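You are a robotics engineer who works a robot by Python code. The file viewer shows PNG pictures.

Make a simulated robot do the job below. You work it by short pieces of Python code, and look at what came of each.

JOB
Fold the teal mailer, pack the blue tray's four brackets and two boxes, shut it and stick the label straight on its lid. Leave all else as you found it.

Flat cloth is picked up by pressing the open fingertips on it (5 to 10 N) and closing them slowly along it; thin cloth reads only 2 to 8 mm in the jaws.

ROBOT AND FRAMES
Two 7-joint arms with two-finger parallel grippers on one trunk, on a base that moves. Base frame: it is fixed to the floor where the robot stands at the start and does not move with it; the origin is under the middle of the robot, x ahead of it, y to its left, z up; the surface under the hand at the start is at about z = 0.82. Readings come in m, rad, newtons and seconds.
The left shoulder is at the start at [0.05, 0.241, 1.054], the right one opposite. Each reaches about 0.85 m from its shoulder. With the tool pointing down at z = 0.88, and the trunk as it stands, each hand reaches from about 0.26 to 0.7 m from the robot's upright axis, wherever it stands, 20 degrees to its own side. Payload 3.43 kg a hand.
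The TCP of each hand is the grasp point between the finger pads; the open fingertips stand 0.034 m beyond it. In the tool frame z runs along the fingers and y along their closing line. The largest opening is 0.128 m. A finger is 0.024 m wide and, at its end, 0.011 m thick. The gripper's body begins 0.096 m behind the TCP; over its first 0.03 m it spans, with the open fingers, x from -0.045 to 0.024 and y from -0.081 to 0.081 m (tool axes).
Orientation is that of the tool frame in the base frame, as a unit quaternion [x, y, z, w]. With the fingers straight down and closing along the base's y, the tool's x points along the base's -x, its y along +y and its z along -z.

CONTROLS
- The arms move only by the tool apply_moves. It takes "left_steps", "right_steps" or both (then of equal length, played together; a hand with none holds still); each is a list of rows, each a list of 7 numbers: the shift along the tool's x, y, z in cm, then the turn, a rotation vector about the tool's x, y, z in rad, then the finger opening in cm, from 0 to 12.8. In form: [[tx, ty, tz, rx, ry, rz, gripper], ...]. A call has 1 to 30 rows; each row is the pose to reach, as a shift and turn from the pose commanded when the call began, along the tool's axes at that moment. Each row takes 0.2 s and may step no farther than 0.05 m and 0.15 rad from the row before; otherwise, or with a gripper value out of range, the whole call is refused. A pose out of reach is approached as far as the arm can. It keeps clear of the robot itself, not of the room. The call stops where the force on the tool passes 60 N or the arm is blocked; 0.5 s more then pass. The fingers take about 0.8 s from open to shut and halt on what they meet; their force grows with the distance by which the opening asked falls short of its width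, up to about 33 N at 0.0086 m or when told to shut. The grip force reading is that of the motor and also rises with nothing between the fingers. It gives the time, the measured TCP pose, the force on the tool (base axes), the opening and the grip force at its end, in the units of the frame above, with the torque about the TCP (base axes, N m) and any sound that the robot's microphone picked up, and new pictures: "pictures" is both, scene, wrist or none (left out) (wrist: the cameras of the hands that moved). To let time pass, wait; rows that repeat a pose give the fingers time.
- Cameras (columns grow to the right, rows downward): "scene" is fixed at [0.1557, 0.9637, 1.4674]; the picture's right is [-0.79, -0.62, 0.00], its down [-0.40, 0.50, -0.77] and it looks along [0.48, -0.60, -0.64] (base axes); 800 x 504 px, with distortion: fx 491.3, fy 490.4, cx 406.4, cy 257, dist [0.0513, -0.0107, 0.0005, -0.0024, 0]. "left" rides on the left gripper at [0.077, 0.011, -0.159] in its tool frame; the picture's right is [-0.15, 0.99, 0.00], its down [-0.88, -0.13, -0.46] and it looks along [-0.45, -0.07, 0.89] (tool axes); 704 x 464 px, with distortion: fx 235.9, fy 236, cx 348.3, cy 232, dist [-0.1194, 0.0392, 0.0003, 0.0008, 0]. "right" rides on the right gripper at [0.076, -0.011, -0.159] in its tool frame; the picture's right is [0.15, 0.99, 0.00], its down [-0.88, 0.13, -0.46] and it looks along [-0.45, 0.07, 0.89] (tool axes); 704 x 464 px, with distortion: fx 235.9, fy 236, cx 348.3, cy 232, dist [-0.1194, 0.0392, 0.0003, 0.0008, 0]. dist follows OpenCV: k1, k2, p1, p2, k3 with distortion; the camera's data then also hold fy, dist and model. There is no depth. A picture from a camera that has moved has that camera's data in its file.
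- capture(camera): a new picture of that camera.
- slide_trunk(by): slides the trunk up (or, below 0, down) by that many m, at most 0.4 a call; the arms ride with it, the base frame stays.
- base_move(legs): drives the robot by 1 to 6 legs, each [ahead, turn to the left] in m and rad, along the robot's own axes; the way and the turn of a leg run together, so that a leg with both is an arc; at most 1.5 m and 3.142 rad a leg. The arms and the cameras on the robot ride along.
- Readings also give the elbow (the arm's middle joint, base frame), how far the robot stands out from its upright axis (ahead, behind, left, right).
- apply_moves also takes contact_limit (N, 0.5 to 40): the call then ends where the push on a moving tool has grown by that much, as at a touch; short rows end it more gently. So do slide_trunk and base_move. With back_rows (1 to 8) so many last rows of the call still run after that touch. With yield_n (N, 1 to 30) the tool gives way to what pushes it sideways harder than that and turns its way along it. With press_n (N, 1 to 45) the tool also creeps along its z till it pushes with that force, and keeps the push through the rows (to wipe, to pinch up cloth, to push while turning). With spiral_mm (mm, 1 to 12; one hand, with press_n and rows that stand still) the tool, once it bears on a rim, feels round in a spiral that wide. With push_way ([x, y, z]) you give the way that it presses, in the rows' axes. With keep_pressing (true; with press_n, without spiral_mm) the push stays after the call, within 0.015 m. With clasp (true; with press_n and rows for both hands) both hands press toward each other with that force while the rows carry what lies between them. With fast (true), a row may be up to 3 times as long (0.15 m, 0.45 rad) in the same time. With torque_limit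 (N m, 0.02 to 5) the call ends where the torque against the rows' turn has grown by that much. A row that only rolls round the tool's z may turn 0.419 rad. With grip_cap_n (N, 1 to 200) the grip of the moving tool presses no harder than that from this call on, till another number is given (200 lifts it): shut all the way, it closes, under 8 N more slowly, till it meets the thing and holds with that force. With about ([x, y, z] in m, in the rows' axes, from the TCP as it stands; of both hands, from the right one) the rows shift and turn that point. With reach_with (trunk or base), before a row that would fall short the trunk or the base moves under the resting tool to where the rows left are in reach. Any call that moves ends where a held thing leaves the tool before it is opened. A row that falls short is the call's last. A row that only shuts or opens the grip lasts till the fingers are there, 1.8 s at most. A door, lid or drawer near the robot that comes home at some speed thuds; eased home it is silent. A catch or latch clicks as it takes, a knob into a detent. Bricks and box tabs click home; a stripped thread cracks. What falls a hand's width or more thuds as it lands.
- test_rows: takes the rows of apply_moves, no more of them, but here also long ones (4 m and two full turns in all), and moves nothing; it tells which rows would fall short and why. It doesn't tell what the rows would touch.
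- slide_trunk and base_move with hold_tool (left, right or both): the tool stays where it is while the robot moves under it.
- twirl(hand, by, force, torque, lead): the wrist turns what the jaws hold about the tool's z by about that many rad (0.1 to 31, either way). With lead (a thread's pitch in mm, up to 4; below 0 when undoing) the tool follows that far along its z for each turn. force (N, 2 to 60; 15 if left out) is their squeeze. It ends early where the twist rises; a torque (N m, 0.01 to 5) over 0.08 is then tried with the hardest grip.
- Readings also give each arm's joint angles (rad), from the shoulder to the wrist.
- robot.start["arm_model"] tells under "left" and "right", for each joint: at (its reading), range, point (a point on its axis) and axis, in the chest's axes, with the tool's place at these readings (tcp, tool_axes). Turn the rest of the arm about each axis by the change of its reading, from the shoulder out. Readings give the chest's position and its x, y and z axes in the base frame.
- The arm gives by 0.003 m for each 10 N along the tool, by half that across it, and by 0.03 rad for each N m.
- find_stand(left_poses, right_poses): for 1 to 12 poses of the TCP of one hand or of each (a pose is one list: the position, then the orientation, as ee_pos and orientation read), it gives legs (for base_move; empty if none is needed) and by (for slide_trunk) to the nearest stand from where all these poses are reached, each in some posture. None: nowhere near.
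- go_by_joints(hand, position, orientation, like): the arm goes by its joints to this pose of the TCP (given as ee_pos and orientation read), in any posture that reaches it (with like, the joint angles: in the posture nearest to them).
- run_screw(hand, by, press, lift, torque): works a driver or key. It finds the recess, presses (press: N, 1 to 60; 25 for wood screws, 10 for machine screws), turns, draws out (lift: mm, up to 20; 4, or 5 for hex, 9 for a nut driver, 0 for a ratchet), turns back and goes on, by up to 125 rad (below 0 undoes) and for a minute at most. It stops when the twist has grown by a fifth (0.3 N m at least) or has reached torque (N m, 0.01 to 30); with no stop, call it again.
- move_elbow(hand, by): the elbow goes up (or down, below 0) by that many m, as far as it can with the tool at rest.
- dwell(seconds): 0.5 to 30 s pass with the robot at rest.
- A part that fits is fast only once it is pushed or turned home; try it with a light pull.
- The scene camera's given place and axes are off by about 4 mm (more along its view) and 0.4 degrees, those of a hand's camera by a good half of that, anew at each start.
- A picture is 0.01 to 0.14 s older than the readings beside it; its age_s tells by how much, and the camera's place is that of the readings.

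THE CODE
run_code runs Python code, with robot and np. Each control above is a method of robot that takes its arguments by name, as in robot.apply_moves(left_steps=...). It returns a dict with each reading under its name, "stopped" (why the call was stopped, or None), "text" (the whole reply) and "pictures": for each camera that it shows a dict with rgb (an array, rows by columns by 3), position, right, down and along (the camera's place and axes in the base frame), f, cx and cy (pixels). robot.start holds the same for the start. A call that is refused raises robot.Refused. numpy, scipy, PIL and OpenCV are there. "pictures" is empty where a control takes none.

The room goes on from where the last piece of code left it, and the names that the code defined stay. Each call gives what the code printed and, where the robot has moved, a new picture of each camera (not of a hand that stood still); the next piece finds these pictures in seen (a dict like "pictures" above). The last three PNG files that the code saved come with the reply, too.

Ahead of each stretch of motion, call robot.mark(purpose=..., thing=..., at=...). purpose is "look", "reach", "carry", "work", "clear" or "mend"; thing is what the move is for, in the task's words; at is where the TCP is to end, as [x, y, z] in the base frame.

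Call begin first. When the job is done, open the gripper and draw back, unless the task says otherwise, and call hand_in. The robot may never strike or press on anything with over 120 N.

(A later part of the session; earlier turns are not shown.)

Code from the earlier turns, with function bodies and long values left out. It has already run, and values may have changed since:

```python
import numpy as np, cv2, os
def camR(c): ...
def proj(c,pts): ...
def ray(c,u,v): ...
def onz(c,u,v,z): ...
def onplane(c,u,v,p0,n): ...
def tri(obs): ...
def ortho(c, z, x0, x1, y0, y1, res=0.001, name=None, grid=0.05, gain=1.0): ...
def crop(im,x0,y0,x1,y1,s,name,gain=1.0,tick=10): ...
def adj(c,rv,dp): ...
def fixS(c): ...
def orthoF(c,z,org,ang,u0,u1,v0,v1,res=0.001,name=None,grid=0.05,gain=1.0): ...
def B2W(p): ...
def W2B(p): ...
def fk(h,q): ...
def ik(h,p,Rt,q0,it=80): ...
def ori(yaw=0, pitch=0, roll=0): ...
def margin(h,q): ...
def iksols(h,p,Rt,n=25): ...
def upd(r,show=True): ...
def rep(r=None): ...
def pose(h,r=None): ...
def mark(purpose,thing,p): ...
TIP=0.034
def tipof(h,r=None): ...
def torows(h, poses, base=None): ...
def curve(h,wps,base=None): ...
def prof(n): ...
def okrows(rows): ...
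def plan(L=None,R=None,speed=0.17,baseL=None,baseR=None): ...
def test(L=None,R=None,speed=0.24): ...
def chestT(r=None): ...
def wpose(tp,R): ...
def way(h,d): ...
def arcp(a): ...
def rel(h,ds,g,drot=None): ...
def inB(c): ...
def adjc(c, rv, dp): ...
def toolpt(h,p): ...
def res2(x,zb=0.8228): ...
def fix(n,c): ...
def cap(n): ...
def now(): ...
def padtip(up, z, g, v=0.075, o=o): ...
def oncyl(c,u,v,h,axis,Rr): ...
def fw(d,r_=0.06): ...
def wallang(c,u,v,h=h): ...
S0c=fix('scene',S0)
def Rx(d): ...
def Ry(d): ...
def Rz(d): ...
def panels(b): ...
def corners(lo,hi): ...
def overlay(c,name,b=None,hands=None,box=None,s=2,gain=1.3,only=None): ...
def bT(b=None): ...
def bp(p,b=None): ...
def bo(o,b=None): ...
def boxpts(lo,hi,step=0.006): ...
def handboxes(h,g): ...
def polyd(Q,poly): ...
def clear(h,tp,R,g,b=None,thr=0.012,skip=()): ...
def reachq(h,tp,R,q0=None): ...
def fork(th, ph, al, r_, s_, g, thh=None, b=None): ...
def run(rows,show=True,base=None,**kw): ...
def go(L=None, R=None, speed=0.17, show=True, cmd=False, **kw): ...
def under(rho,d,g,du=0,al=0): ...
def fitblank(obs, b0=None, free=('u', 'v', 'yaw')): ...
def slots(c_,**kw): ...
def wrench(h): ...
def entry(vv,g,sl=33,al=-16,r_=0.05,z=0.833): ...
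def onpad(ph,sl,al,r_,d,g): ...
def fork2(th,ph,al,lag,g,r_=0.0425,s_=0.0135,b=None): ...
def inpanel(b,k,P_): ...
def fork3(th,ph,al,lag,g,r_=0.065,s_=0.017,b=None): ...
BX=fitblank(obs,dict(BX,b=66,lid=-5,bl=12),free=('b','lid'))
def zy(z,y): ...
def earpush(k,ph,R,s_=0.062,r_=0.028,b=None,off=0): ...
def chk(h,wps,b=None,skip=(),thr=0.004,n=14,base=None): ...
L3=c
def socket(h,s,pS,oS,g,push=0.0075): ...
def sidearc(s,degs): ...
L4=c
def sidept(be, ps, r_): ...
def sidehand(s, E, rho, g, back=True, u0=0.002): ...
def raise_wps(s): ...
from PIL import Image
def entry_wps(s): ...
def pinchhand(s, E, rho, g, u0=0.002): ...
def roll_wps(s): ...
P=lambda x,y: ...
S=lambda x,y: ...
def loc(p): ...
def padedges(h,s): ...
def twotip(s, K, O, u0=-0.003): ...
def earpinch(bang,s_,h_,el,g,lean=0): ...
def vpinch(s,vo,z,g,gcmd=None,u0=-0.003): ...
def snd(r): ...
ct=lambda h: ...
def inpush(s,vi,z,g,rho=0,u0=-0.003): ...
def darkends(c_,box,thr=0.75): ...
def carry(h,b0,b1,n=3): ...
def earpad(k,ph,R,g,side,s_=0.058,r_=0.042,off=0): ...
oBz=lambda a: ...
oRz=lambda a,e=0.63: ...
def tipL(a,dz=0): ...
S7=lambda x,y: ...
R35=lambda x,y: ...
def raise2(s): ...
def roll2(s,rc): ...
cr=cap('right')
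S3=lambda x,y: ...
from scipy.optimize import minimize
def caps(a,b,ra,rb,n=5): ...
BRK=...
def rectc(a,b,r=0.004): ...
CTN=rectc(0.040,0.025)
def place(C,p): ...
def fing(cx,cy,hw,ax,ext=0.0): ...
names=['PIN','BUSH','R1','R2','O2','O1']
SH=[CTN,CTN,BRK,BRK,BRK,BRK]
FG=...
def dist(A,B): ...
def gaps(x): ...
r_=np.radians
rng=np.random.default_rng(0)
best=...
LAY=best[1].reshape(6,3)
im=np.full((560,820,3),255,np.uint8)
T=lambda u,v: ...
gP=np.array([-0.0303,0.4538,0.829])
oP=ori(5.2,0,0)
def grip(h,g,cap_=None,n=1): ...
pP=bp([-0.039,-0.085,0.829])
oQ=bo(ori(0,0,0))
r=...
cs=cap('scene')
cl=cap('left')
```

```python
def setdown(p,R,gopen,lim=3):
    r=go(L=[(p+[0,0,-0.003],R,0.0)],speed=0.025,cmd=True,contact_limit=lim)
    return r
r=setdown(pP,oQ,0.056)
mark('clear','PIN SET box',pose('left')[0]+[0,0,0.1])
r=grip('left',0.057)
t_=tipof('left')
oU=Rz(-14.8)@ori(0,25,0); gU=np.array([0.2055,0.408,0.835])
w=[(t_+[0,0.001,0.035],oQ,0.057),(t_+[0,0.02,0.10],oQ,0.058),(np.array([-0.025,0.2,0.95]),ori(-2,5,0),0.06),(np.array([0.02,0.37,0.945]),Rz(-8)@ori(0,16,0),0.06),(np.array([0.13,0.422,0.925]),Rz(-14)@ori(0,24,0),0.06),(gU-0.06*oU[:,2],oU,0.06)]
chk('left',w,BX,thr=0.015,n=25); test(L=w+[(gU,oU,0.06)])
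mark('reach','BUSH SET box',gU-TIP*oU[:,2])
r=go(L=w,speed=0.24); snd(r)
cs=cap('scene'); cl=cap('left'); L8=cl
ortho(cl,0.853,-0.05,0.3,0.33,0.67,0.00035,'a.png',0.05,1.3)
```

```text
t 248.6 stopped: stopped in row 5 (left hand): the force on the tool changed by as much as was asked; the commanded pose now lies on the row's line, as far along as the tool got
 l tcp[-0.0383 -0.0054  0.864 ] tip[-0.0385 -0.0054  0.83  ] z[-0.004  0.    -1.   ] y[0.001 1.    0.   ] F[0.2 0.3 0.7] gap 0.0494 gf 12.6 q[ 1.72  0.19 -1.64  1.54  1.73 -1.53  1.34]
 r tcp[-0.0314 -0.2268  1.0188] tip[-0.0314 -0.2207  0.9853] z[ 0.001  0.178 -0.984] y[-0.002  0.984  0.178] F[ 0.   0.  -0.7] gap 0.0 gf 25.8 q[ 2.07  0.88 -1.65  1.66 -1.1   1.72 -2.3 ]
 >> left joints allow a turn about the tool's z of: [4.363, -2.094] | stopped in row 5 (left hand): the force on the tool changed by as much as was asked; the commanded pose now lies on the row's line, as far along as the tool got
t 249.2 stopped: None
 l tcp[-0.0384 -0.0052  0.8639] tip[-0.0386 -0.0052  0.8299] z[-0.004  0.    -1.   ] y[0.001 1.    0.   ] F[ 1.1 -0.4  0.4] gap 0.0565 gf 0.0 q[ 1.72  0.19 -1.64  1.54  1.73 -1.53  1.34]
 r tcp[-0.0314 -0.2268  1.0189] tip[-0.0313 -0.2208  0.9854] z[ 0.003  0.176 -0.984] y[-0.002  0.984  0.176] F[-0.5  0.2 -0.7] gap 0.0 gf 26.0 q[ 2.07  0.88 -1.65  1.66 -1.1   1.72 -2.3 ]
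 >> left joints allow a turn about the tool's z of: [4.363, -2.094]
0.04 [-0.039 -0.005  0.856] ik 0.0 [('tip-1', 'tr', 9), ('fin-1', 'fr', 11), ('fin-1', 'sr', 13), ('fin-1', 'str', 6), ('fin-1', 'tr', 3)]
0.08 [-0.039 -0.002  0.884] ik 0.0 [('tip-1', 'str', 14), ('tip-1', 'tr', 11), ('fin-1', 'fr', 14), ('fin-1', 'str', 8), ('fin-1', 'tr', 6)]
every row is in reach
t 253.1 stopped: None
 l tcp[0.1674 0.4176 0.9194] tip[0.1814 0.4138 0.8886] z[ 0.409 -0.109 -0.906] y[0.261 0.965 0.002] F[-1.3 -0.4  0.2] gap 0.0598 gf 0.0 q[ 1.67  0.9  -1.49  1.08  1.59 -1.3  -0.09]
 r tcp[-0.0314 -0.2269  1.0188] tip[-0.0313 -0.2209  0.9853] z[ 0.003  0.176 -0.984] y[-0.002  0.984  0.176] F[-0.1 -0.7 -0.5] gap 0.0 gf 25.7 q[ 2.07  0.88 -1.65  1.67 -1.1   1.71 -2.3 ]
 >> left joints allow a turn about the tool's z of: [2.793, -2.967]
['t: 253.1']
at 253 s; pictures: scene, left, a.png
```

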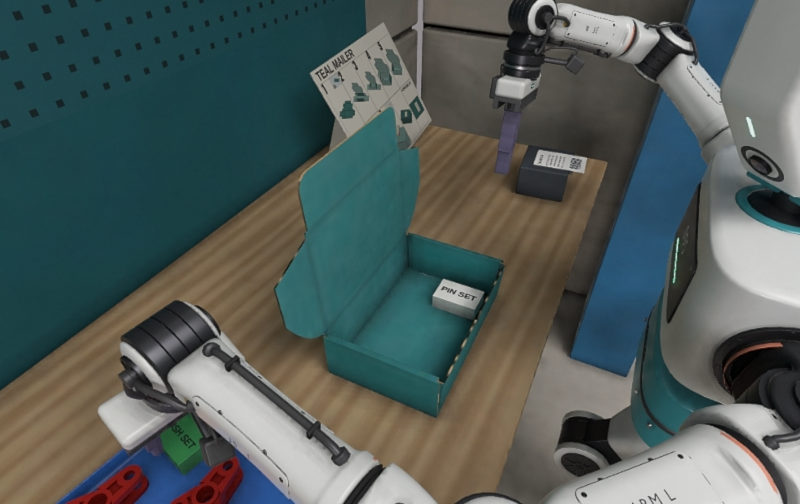

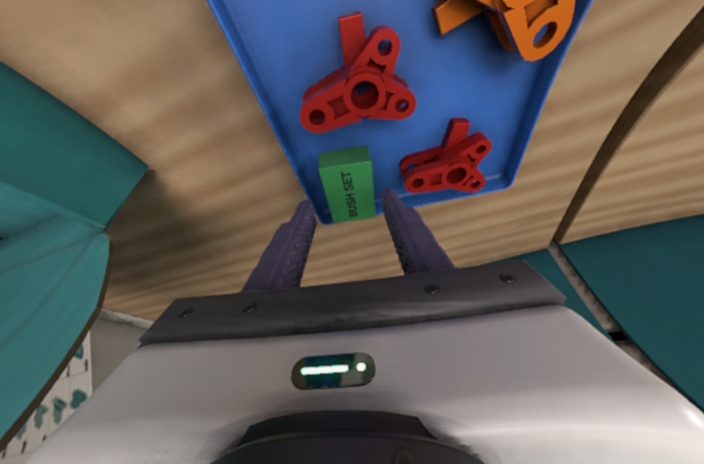

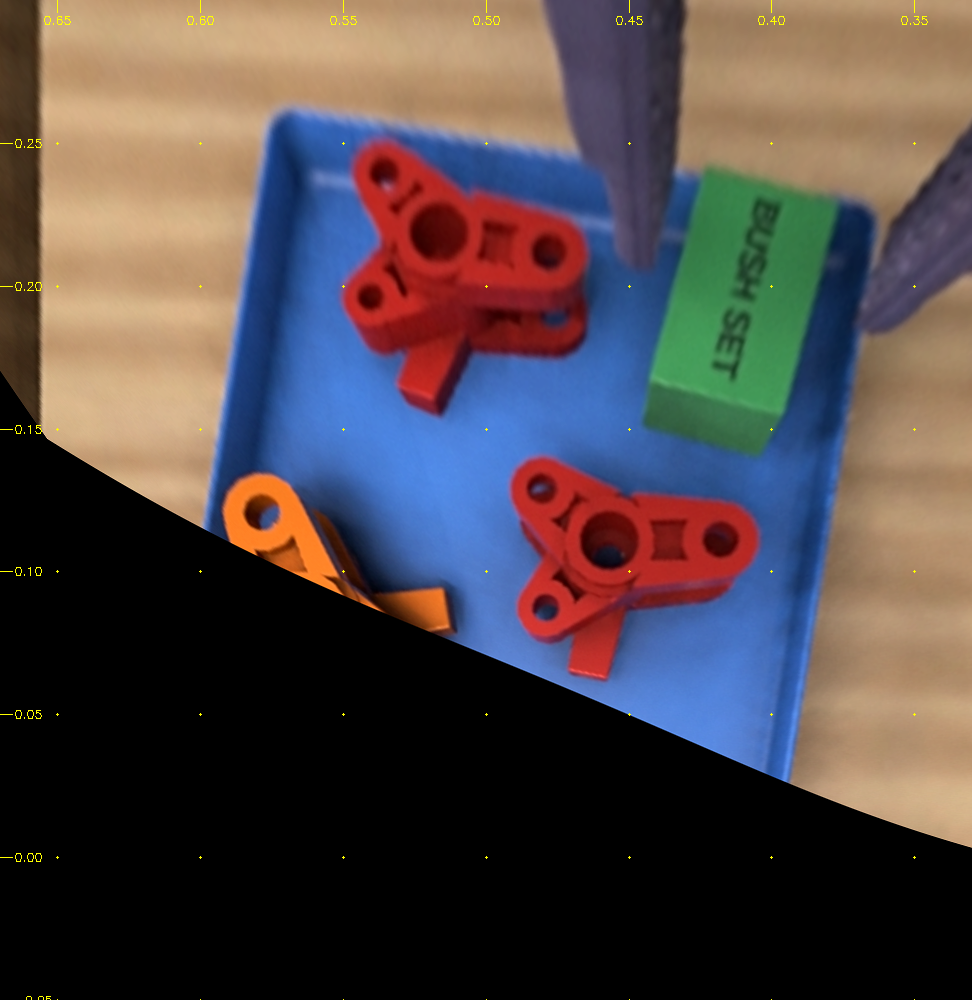

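```python
oU=Rz(-14.6)@ori(0,25,0); cU=np.array([0.2008,0.4088,0]); gU=cU+Rz(-14.6)@[0.005,0.0005,0.834]
mark('reach','BUSH SET box',gU-TIP*oU[:,2])
r=go(L=[(gU,oU,0.059)],speed=0.1,cmd=True)
r=grip('left',0.0,14)
print(loc(tipof('left')))
oV2=bo(ori(0,25,0)); pU=bp([0.045+0.005,-0.086,0.834])
w=[(gU+[-0.008,0.002,0.045],oU,0.0),(np.array([0.12,0.42,0.925]),Rz(-12)@ori(0,25,0),0.0),(np.array([0.035,0.37,0.945]),Rz(-8)@ori(0,25,0),0.0),(np.array([0.015,0.22,0.95]),Rz(-3)@ori(0,25,0),0.0),(pU+[-0.02,0.04,0.10],oV2,0.0),(pU+[-0.004,0.003,0.055],oV2,0.0),(pU+[0,0,0.012],oV2,0.0)]
chk('left',w,BX,thr=0.012,n=25); test(L=w)
if 0.044<r['left_finger_gap']<0.054:
    mark('carry','BUSH SET box',pU-TIP*oV2[:,2])
    r=go(L=w[:-1],speed=0.22,cmd=True); snd(r)
cs=cap('scene'); cl=cap('left')
crop(cs['rgb'],380,210,520,340,8,'s.png',1.5)
```

```text
t 254.6 stopped: None
 l tcp[0.1914 0.4109 0.8641] tip[0.2052 0.4074 0.8332] z[ 0.407 -0.102 -0.907] y[0.251 0.968 0.003] F[ 0.4  1.3 -0.6] gap 0.0598 gf 0.1 q[ 1.56  0.82 -1.48  0.96  1.57 -1.2  -0.12]
 r tcp[-0.0314 -0.2268  1.0189] tip[-0.0313 -0.2208  0.9854] z[ 0.003  0.176 -0.984] y[-0.002  0.984  0.176] F[-0.   0.7  0. ] gap 0.0 gf 26.1 q[ 2.07  0.88 -1.65  1.67 -1.1   1.71 -2.3 ]
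 >> left joints allow a turn about the tool's z of: [2.793, -3.142]
t 255.8 stopped: None
 l tcp[0.1917 0.4103 0.8643] tip[0.2056 0.4068 0.8334] z[ 0.407 -0.102 -0.907] y[0.251 0.968 0.003] F[ 0.4 -0.1 -1. ] gap 0.0496 gf 13.7 q[ 1.56  0.82 -1.48  0.96  1.57 -1.2  -0.12]
 r tcp[-0.0313 -0.2269  1.0189] tip[-0.0313 -0.2209  0.9854] z[ 0.001  0.178 -0.984] y[-0.002  0.984  0.178] F[0.2 0.8 0.2] gap 0.0 gf 26.2 q[ 2.07  0.88 -1.65  1.67 -1.1   1.71 -2.3 ]
 >> left joints allow a turn about the tool's z of: [2.793, -3.142]
[0.206  0.3277 0.0104]
0.04 [0.202 0.409 0.863] ik 0.0 [('tip+1', 'tray', 0), ('tip-1', 'tray', 0)]
every row is in reach
t 259.7 stopped: None
 l tcp[ 0.0303 -0.0043  0.919 ] tip[ 0.0448 -0.0044  0.8882] z[ 0.424 -0.004 -0.906] y[0.01  1.    0.001] F[ 0.3 -0.3 -0.9] gap 0.0496 gf 13.4 q[ 1.79  0.22 -1.6   1.66  1.35 -1.51  1.44]
 r tcp[-0.0313 -0.2268  1.019 ] tip[-0.0312 -0.2208  0.9855] z[ 0.003  0.176 -0.984] y[-0.002  0.984  0.176] F[-0.1  0.5  0. ] gap 0.0 gf 26.1 q[ 2.07  0.88 -1.65  1.67 -1.1   1.71 -2.3 ]
 >> left joints allow a turn about the tool's z of: [4.363, -1.571]
['t: 259.7']
at 260 s; pictures: scene, left, s.png
```

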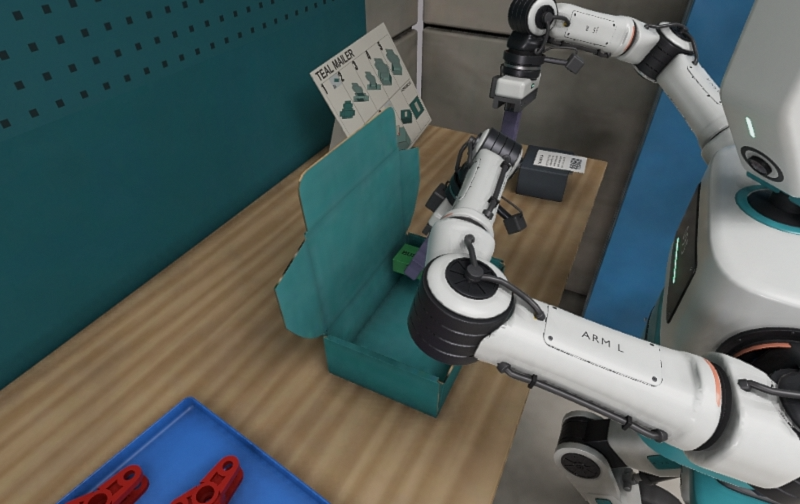

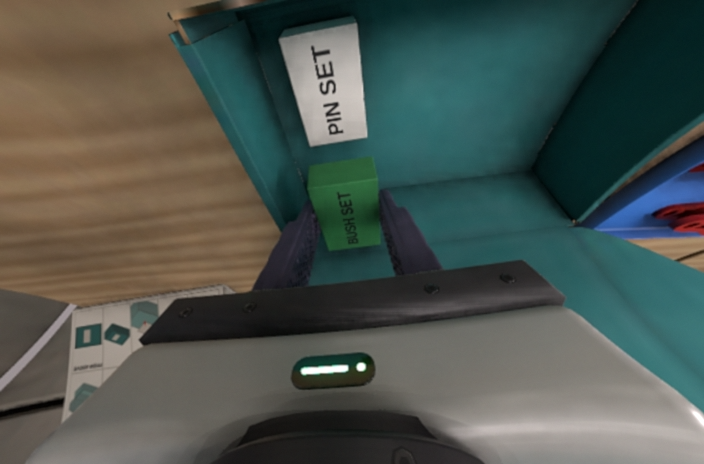

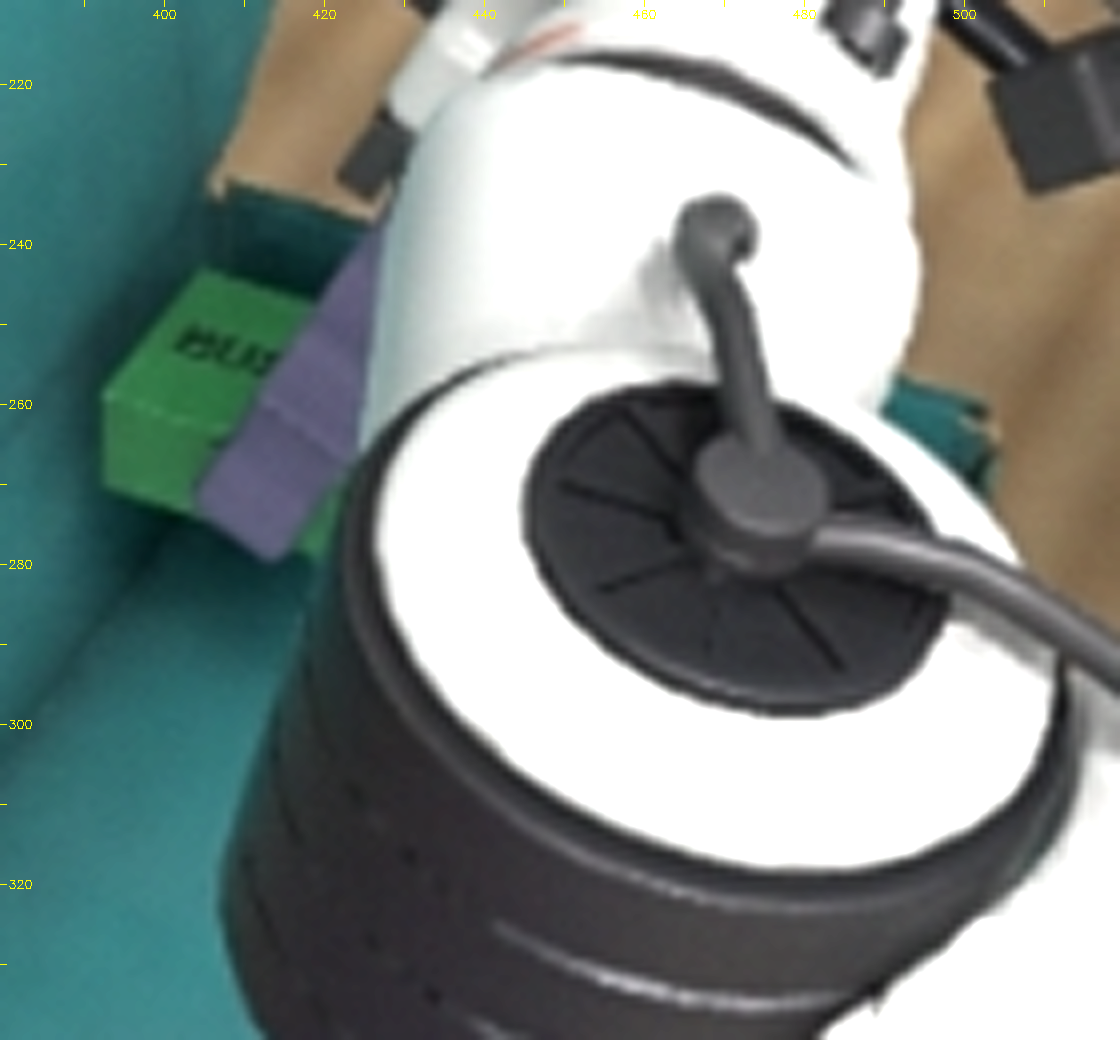

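```python
print('pin back',loc(onz(cl,310,146,0.853)),loc(onz(cl,367,137,0.853)))
zb=tipof('left')[2]+0.0195
print('bush front',loc(onz(cl,308,187,zb)),loc(onz(cl,376,177,zb)),'back',loc(onz(cl,329,251,zb)),loc(onz(cl,380,245,zb)),'tip',loc(tipof('left')))
print('back floor line',loc(onz(cl,400,186,0.823)),loc(onz(cl,532,172,0.823)))
# red bracket 1 from the stored views
def px8(x,y,z=0.853): return proj(L8,np.array([0.3-y*0.00035,0.67-x*0.00035,z]))[0]
def pxo(c_,x,y,z): return proj(c_,np.array([0.3-y*0.0004,0.67-x*0.0004,z]))[0]
for nm,o in dict(R1hub=[(L8,*px8(609,541)),(S0c,*pxo(S0c,535,475,0.856)),(L4,*pxo(L4,539,472,0.856))],R1hole=[(L8,*px8(721,538)),(S0c,*pxo(S0c,632,475,0.856)),(L4,*pxo(L4,636,472,0.856))],
   R2hub=[(L8,*px8(439,230)),(L4,*pxo(L4,392,204,0.856)),(L3,*pxo(L3,386,205,0.856))],R2hole=[(L8,*px8(548,251)),(S0c,*pxo(S0c,482,224,0.856)),(L4,*pxo(L4,487,220,0.856))],
   R2B=[(L8,*px8(370,297)),(L4,*pxo(L4,345,264,0.856)),(L3,*pxo(L3,344,270,0.856))],R2pegL=[(L8,*px8(398,381)),(L4,*pxo(L4,400,347,0.856))],R2pegR=[(L8,*px8(435,392)),(L4,*pxo(L4,437,365,0.856))],R2pegRlow=[(L8,*px8(440,414)),(L4,*pxo(L4,458,382,0.856))]).items():
    p,res=tri(o); print(nm,np.round(p,4),np.round(res,1).tolist())
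crop(L8['rgb'],380,100,510,210,9,'a.png',1.7)
```

```text
pin back [ 0.0027 -0.1088  0.03  ] [ 0.0027 -0.0604  0.03  ]
bush front [ 0.0011 -0.1071  0.0847] [ 0.0011 -0.0604  0.0847] back [ 0.0815 -0.1086  0.0847] [ 0.0823 -0.0602  0.0847] tip [ 0.0459 -0.0839  0.0652]
back floor line [ 0.0898 -0.0242  0.    ] [0.0941 0.14   0.    ]
R1hub [0.1111 0.456  0.8544] [[-0.6, 1.8], [-0.4, 0.3], [0.3, -1.0]]
R1hole [0.1117 0.4171 0.854 ] [[-0.7, 0.8], [-0.6, 0.2], [0.0, -0.8]]
R2hub [0.2191 0.5158 0.8547] [[-0.0, 1.0], [1.1, -0.6], [-1.8, -0.4]]
R2hole [0.2126 0.4772 0.8538] [[-0.7, 1.2], [-0.7, 0.1], [0.1, -1.1]]
R2B [0.2015 0.5423 0.8487] [[-0.1, 1.5], [1.0, -0.7], [-1.7, -0.6]]
R2pegL [0.1832 0.5389 0.8316] [[-0.0, 1.2], [-0.0, -0.8]]
R2pegR [0.1786 0.5251 0.8296] [[0.0, -0.3], [0.0, 0.2]]
R2pegRlow [0.1778 0.5259 0.82  ] [[-0.0, 1.3], [0.0, -0.9]]
at 260 s; pictures: a.png
```

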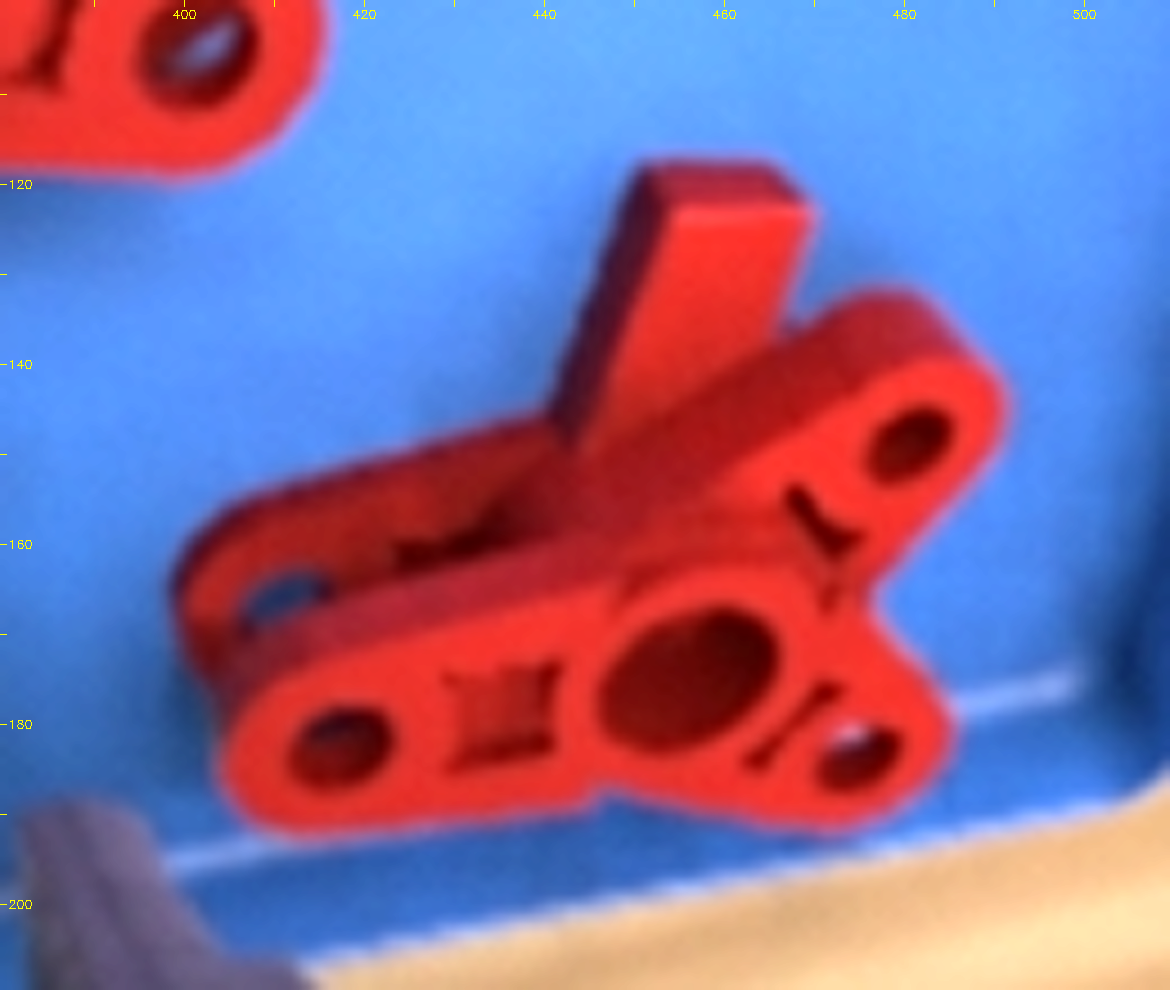

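```python
pU=bp([0.0508,-0.0855,0.8335])
r=go(L=[(pU+[0,0,0.035],oV2,0.0),(pU+[0,0,0.008],oV2,0.0)],speed=0.08,cmd=True,show=False)
r=setdown(pU,oV2,0.056)
mark('clear','BUSH SET box',pose('left')[0]+[0,0,0.1])
r=grip('left',0.057)
t_=tipof('left')
oR1=ori(-89,0,0); gR1=np.array([0.1115,0.4265,0.828])
w=[(t_+[-0.008,0.001,0.035],oV2,0.057),(t_+[-0.035,0.025,0.10],bo(ori(0,22,0)),0.055),(np.array([-0.01,0.2,0.95]),Rz(-25)@ori(0,14,0),0.05),(np.array([0.005,0.38,0.945]),Rz(-60)@ori(0,6,0),0.048),(np.array([0.08,0.43,0.925]),ori(-85,0,0),0.046),(gR1+[0,0,0.07],oR1,0.046)]
chk('left',w,BX,thr=0.015,n=25); test(L=w+[(gR1,oR1,0.046)])
mark('reach','red bracket',gR1+[0,0,TIP])
r=go(L=w,speed=0.26); snd(r)
cs=cap('scene'); cl=cap('left'); L9=cl
ortho(cl,0.854,-0.08,0.3,0.33,0.67,0.00035,'a.png',0.05,1.3)
crop(cs['rgb'],330,220,520,400,6,'s.png',1.5)
```

```text
t 262.3 stopped: stopped in row 3 (left hand): the force on the tool changed by as much as was asked; the commanded pose now lies on the row's line, as far along as the tool got
 l tcp[ 0.0352 -0.0074  0.8633] tip[ 0.0496 -0.0076  0.8325] z[ 0.424 -0.004 -0.906] y[0.01  1.    0.001] F[ 0.1 -0.2  0.9] gap 0.0496 gf 14.1 q[ 1.69  0.21 -1.66  1.66  1.25 -1.44  1.48]
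 r tcp[-0.0314 -0.2268  1.0188] tip[-0.0313 -0.2208  0.9853] z[ 0.003  0.176 -0.984] y[-0.002  0.984  0.176] F[-0.3  0.4 -0.3] gap 0.0 gf 26.3 q[ 2.07  0.88 -1.65  1.67 -1.1   1.71 -2.3 ]
 >> left joints allow a turn about the tool's z of: [4.538, -1.92] | stopped in row 3 (left hand): the force on the tool changed by as much as was asked; the commanded pose now lies on the row's line, as far along as the tool got
t 263.1 stopped: None
 l tcp[ 0.0344 -0.0061  0.8637] tip[ 0.0488 -0.0061  0.8329] z[ 0.423  0.001 -0.906] y[-0.     1.     0.001] F[-0.3  0.3 -0.2] gap 0.0567 gf 0.0 q[ 1.69  0.2  -1.66  1.66  1.25 -1.45  1.48]
 r tcp[-0.0314 -0.2268  1.0189] tip[-0.0313 -0.2208  0.9854] z[ 0.003  0.176 -0.984] y[-0.002  0.984  0.176] F[ 1.7  0.4 -0.4] gap 0.0 gf 25.6 q[ 2.07  0.88 -1.65  1.67 -1.1   1.71 -2.3 ]
 >> left joints allow a turn about the tool's z of: [4.538, -1.92]
0.04 [ 0.043 -0.006  0.859] ik 0.0 [('tip-1', 'tr', 8), ('fin-1', 'br', 10), ('fin-1', 'sr', 12), ('fin-1', 'str', 5), ('fin-1', 'tr', 2)]
0.08 [ 0.035 -0.003  0.885] ik 0.0 [('tip-1', 'str', 14), ('tip-1', 'tr', 11), ('fin-1', 'br', 14), ('fin-1', 'sr', 15), ('fin-1', 'str', 8), ('fin-1', 'tr', 5)]
every row is in reach
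t 267.7 stopped: None
 l tcp[0.1134 0.4261 0.9316] tip[0.1135 0.426  0.8976] z[ 0.003 -0.003 -1.   ] y[1.    0.017 0.002] F[0.1 0.6 0.7] gap 0.0457 gf 0.0 q[ 1.72  0.69 -1.45  0.76  1.5  -1.8  -1.49]
 r tcp[-0.0313 -0.2268  1.0188] tip[-0.0313 -0.2208  0.9853] z[ 0.001  0.178 -0.984] y[-0.002  0.984  0.178] F[-0.1  0.   0.3] gap 0.0 gf 25.8 q[ 2.07  0.88 -1.65  1.67 -1.1   1.71 -2.3 ]
 >> left joints allow a turn about the tool's z of: [1.396, -4.363]
['t: 267.7']
at 268 s; pictures: scene, left, a.png, s.png
```

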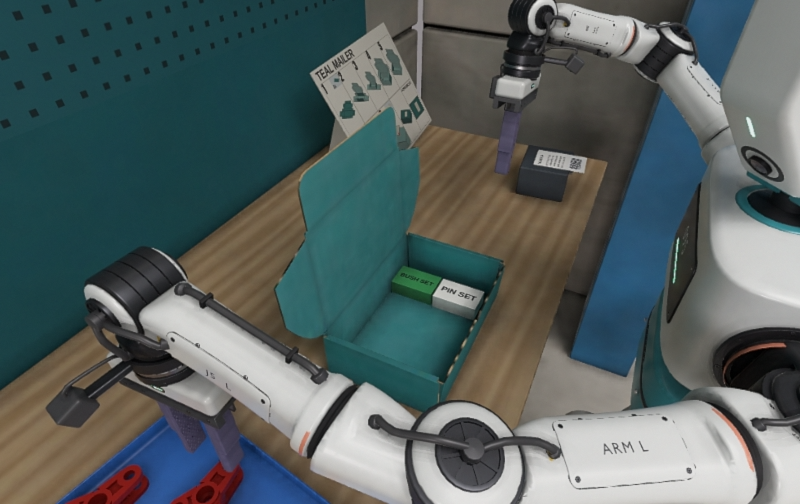

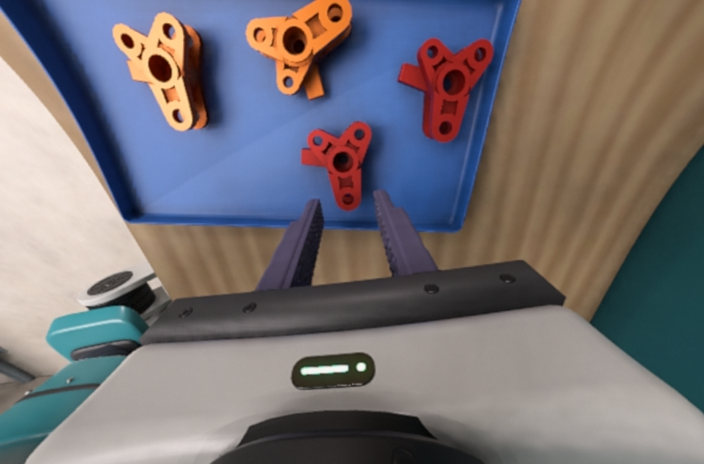

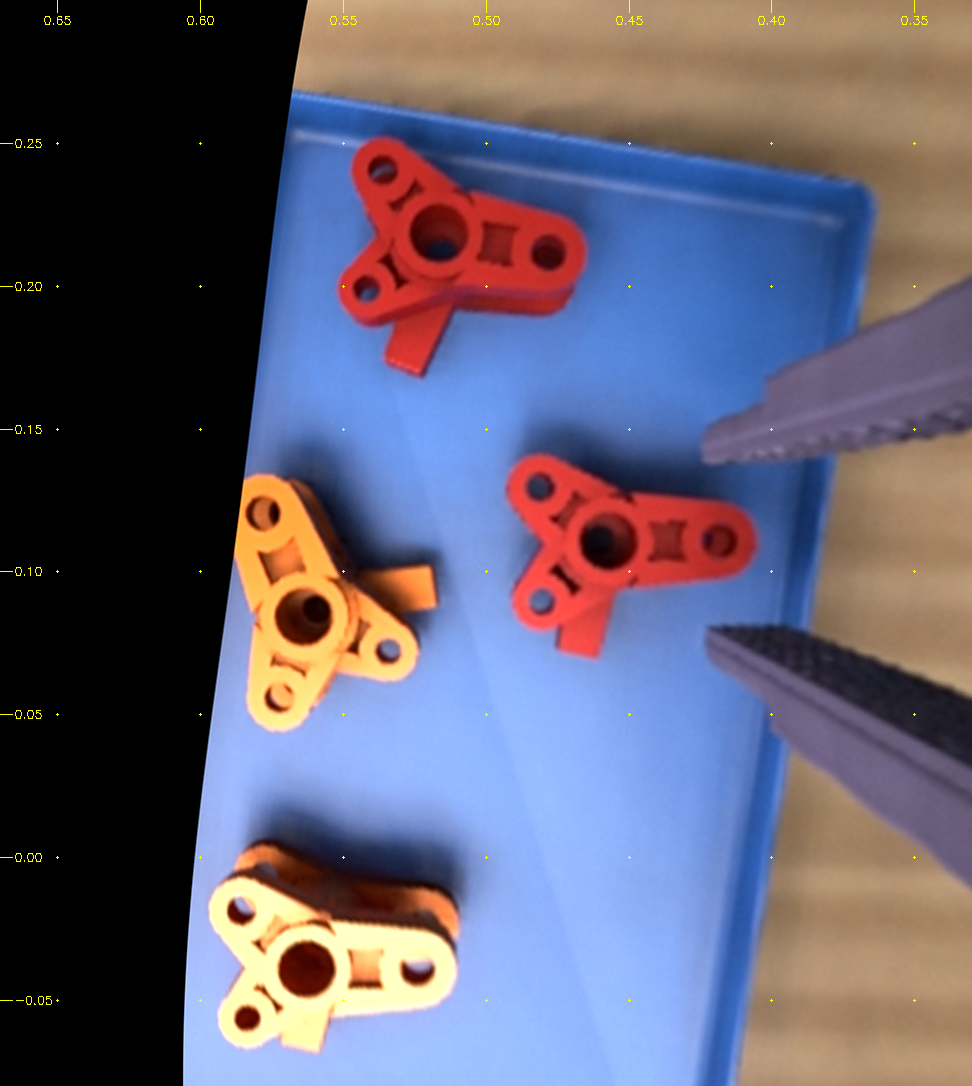

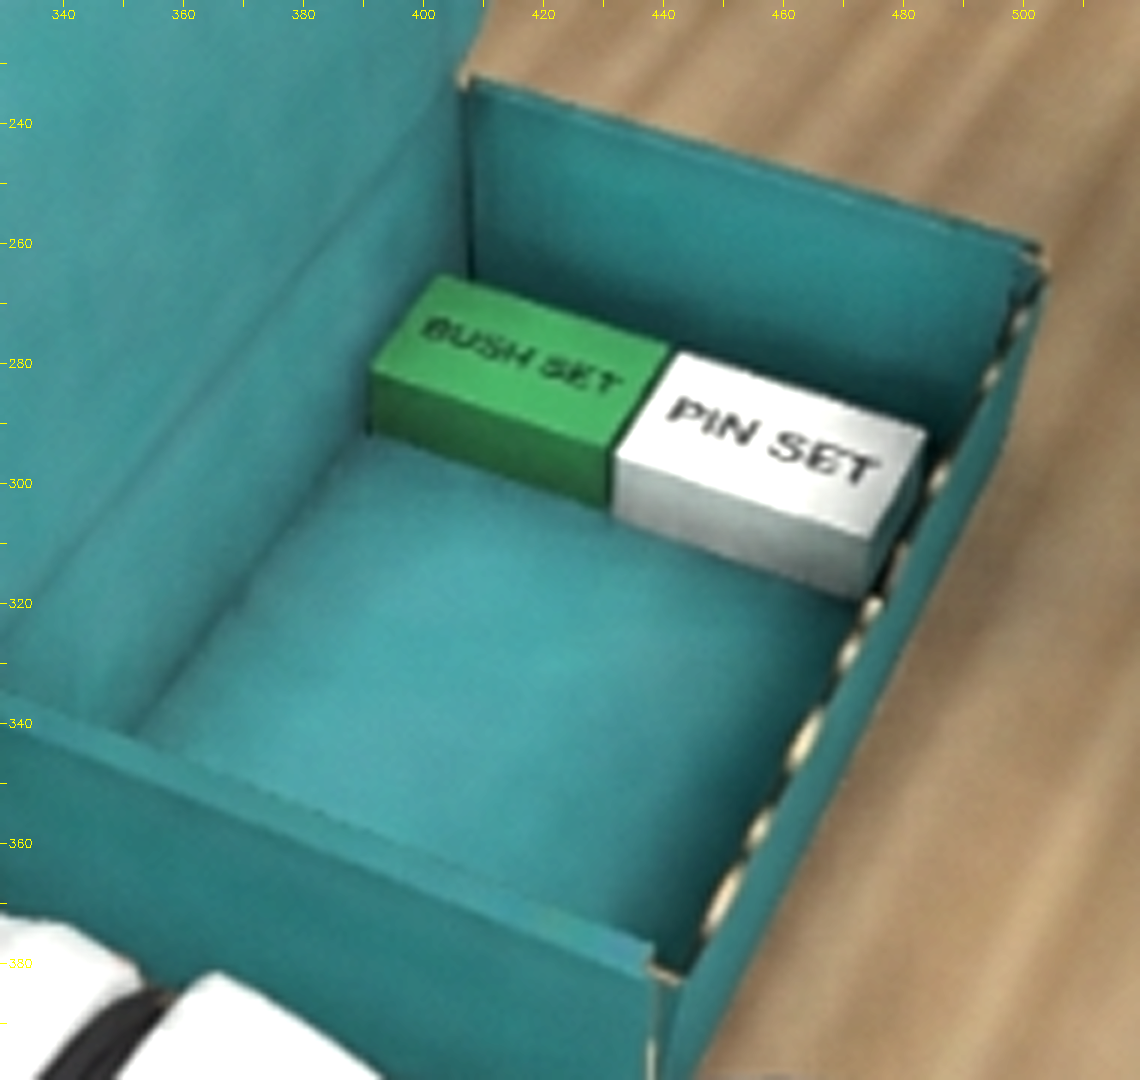

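```python
print(BX)
print(tipof('left'),tipof('right'))
```

```text
{'u': -0.001, 'v': 0.0795, 'yaw': -0.1, 'f': 85.5, 'b': 86, 'lid': -1, 'tuck': 0, 'fl': 90, 'fr': 90, 'bl': 90, 'br': 90, 'wl': 0, 'wr': 0, 'sl': 90, 'sr': 90, 'tl': 180, 'tr': 180}
[0.1135 0.426  0.8976] [-0.0313 -0.2208  0.9853]
at 268 s; pictures: none, as the robot has not moved
```

```python
cL=cap('left'); cS=cap('scene')
Image.fromarray(cv2.resize(cL['rgb'],None,fx=1.8,fy=1.8,interpolation=cv2.INTER_CUBIC)).save('a.png')
Image.fromarray(cv2.resize(cS['rgb'],None,fx=1.8,fy=1.8,interpolation=cv2.INTER_CUBIC)).save('b.png')
ortho(cL,0.854,-0.12,0.32,0.33,0.65,0.0005,'c.png',0.05,1.3)
print(names); print(LAY); print(BRK.shape, CTN.shape); print(np.round(BRK,4))
```

```text
['PIN', 'BUSH', 'R1', 'R2', 'O2', 'O1']
[[-0.0394 -0.0847  0.    ]
 [ 0.0454 -0.087  -0.    ]
 [-0.0321  0.0869 -1.8767]
 [ 0.054  -0.0002 -1.5078]
 [ 0.0344  0.0892 -0.2573]
 [-0.0259 -0.0014  3.0074]]
(19, 3) (53, 3)
[[ 0.      0.      0.016 ]
 [ 0.0078  0.      0.0154]
 [ 0.0156  0.      0.0148]
 [ 0.0234  0.      0.0142]
 [ 0.0312  0.      0.0136]
 [ 0.039   0.      0.013 ]
 [ 0.      0.      0.014 ]
 [-0.0075  0.006   0.013 ]
 [-0.0149  0.012   0.012 ]
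 [-0.0224  0.018   0.011 ]
 [ 0.      0.      0.014 ]
 [-0.0065 -0.0075  0.013 ]
 [-0.0131 -0.0149  0.012 ]
 [-0.0196 -0.0224  0.011 ]
 [-0.001  -0.01    0.009 ]
 [-0.0012 -0.0175  0.0091]
 [-0.0015 -0.025   0.0092]
 [-0.0018 -0.0325  0.0094]
 [-0.002  -0.04    0.0095]]
at 268 s; pictures: a.png, b.png, c.png
```

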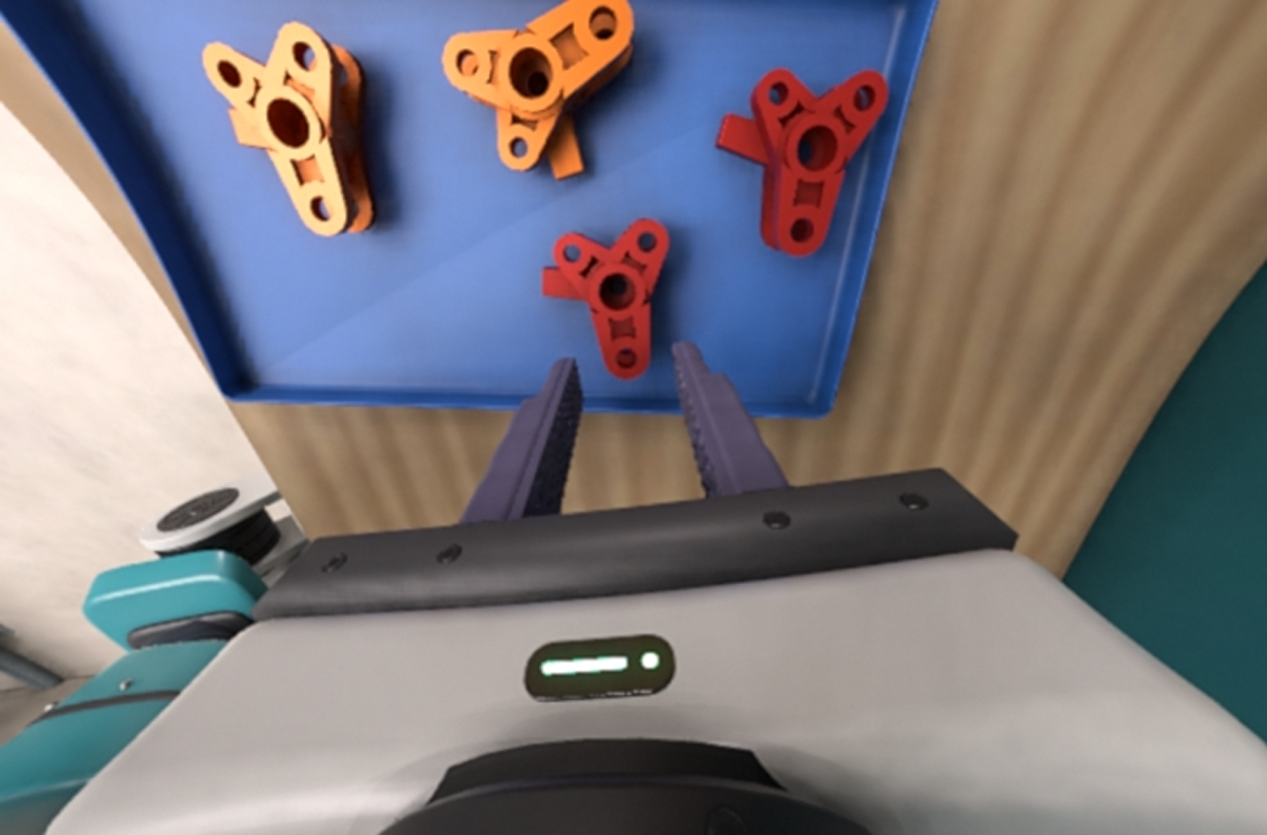

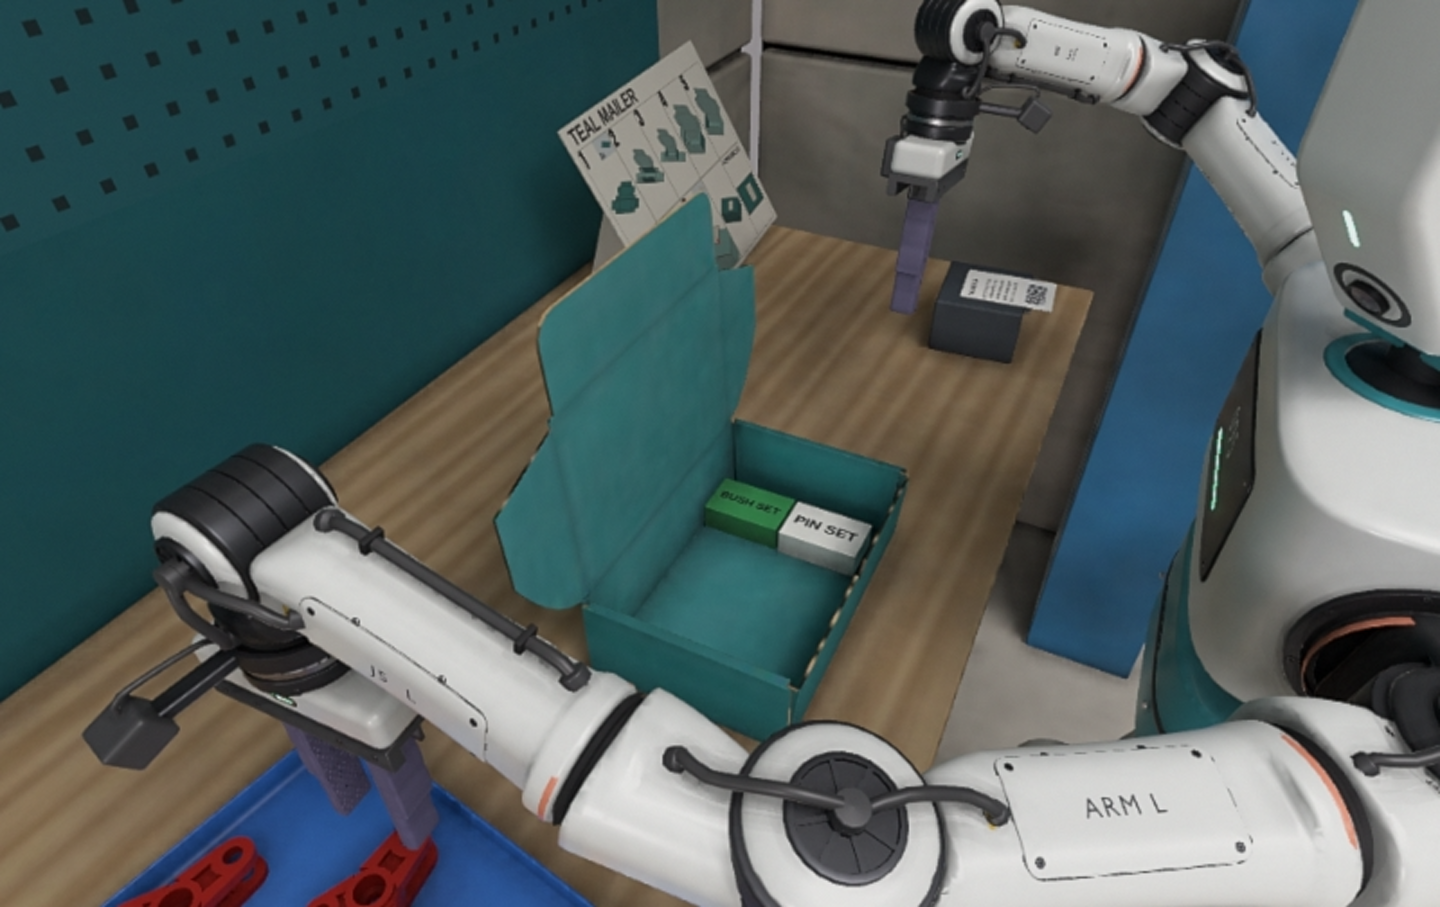

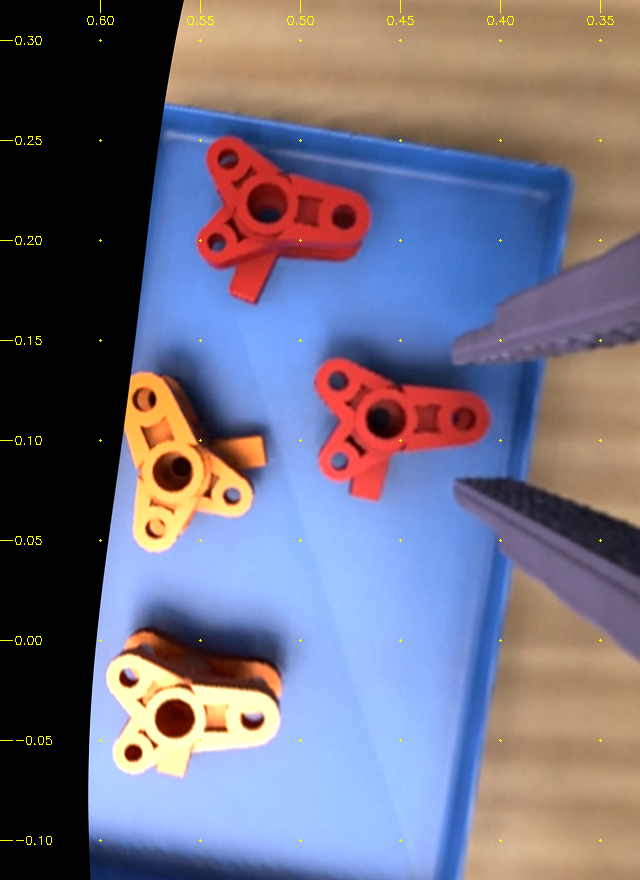

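```python
print([f.shape for f in FG])
for f in FG: print(np.round(f.min(0),4),np.round(f.max(0),4))
print(np.round(CTN.min(0),4),np.round(CTN.max(0),4))
# two-view measurement of the brackets
def show2(c,name,z=0.854):
    ortho(c,z,0.16,0.27,0.45,0.57,0.00015,name,0.02,1.3)
show2(cL,'a.png'); show2(L9,'b.png')
```

```text
[(26, 3), (38, 3), (26, 3), (38, 3), (34, 3), (26, 3)]
[-0.008 -0.038  0.004] [0.008 0.038 0.007]
[-0.02  -0.038  0.004] [0.008 0.038 0.007]
[ 0.02  -0.027  0.004] [0.036 0.027 0.007]
[-0.023 -0.064  0.004] [ 0.019 -0.036  0.007]
[ 0.014 -0.027  0.004] [0.036 0.027 0.007]
[ 0.02  -0.027  0.004] [0.036 0.027 0.007]
[-0.036 -0.021  0.004] [0.036 0.021 0.025]
at 268 s; pictures: a.png, b.png
```

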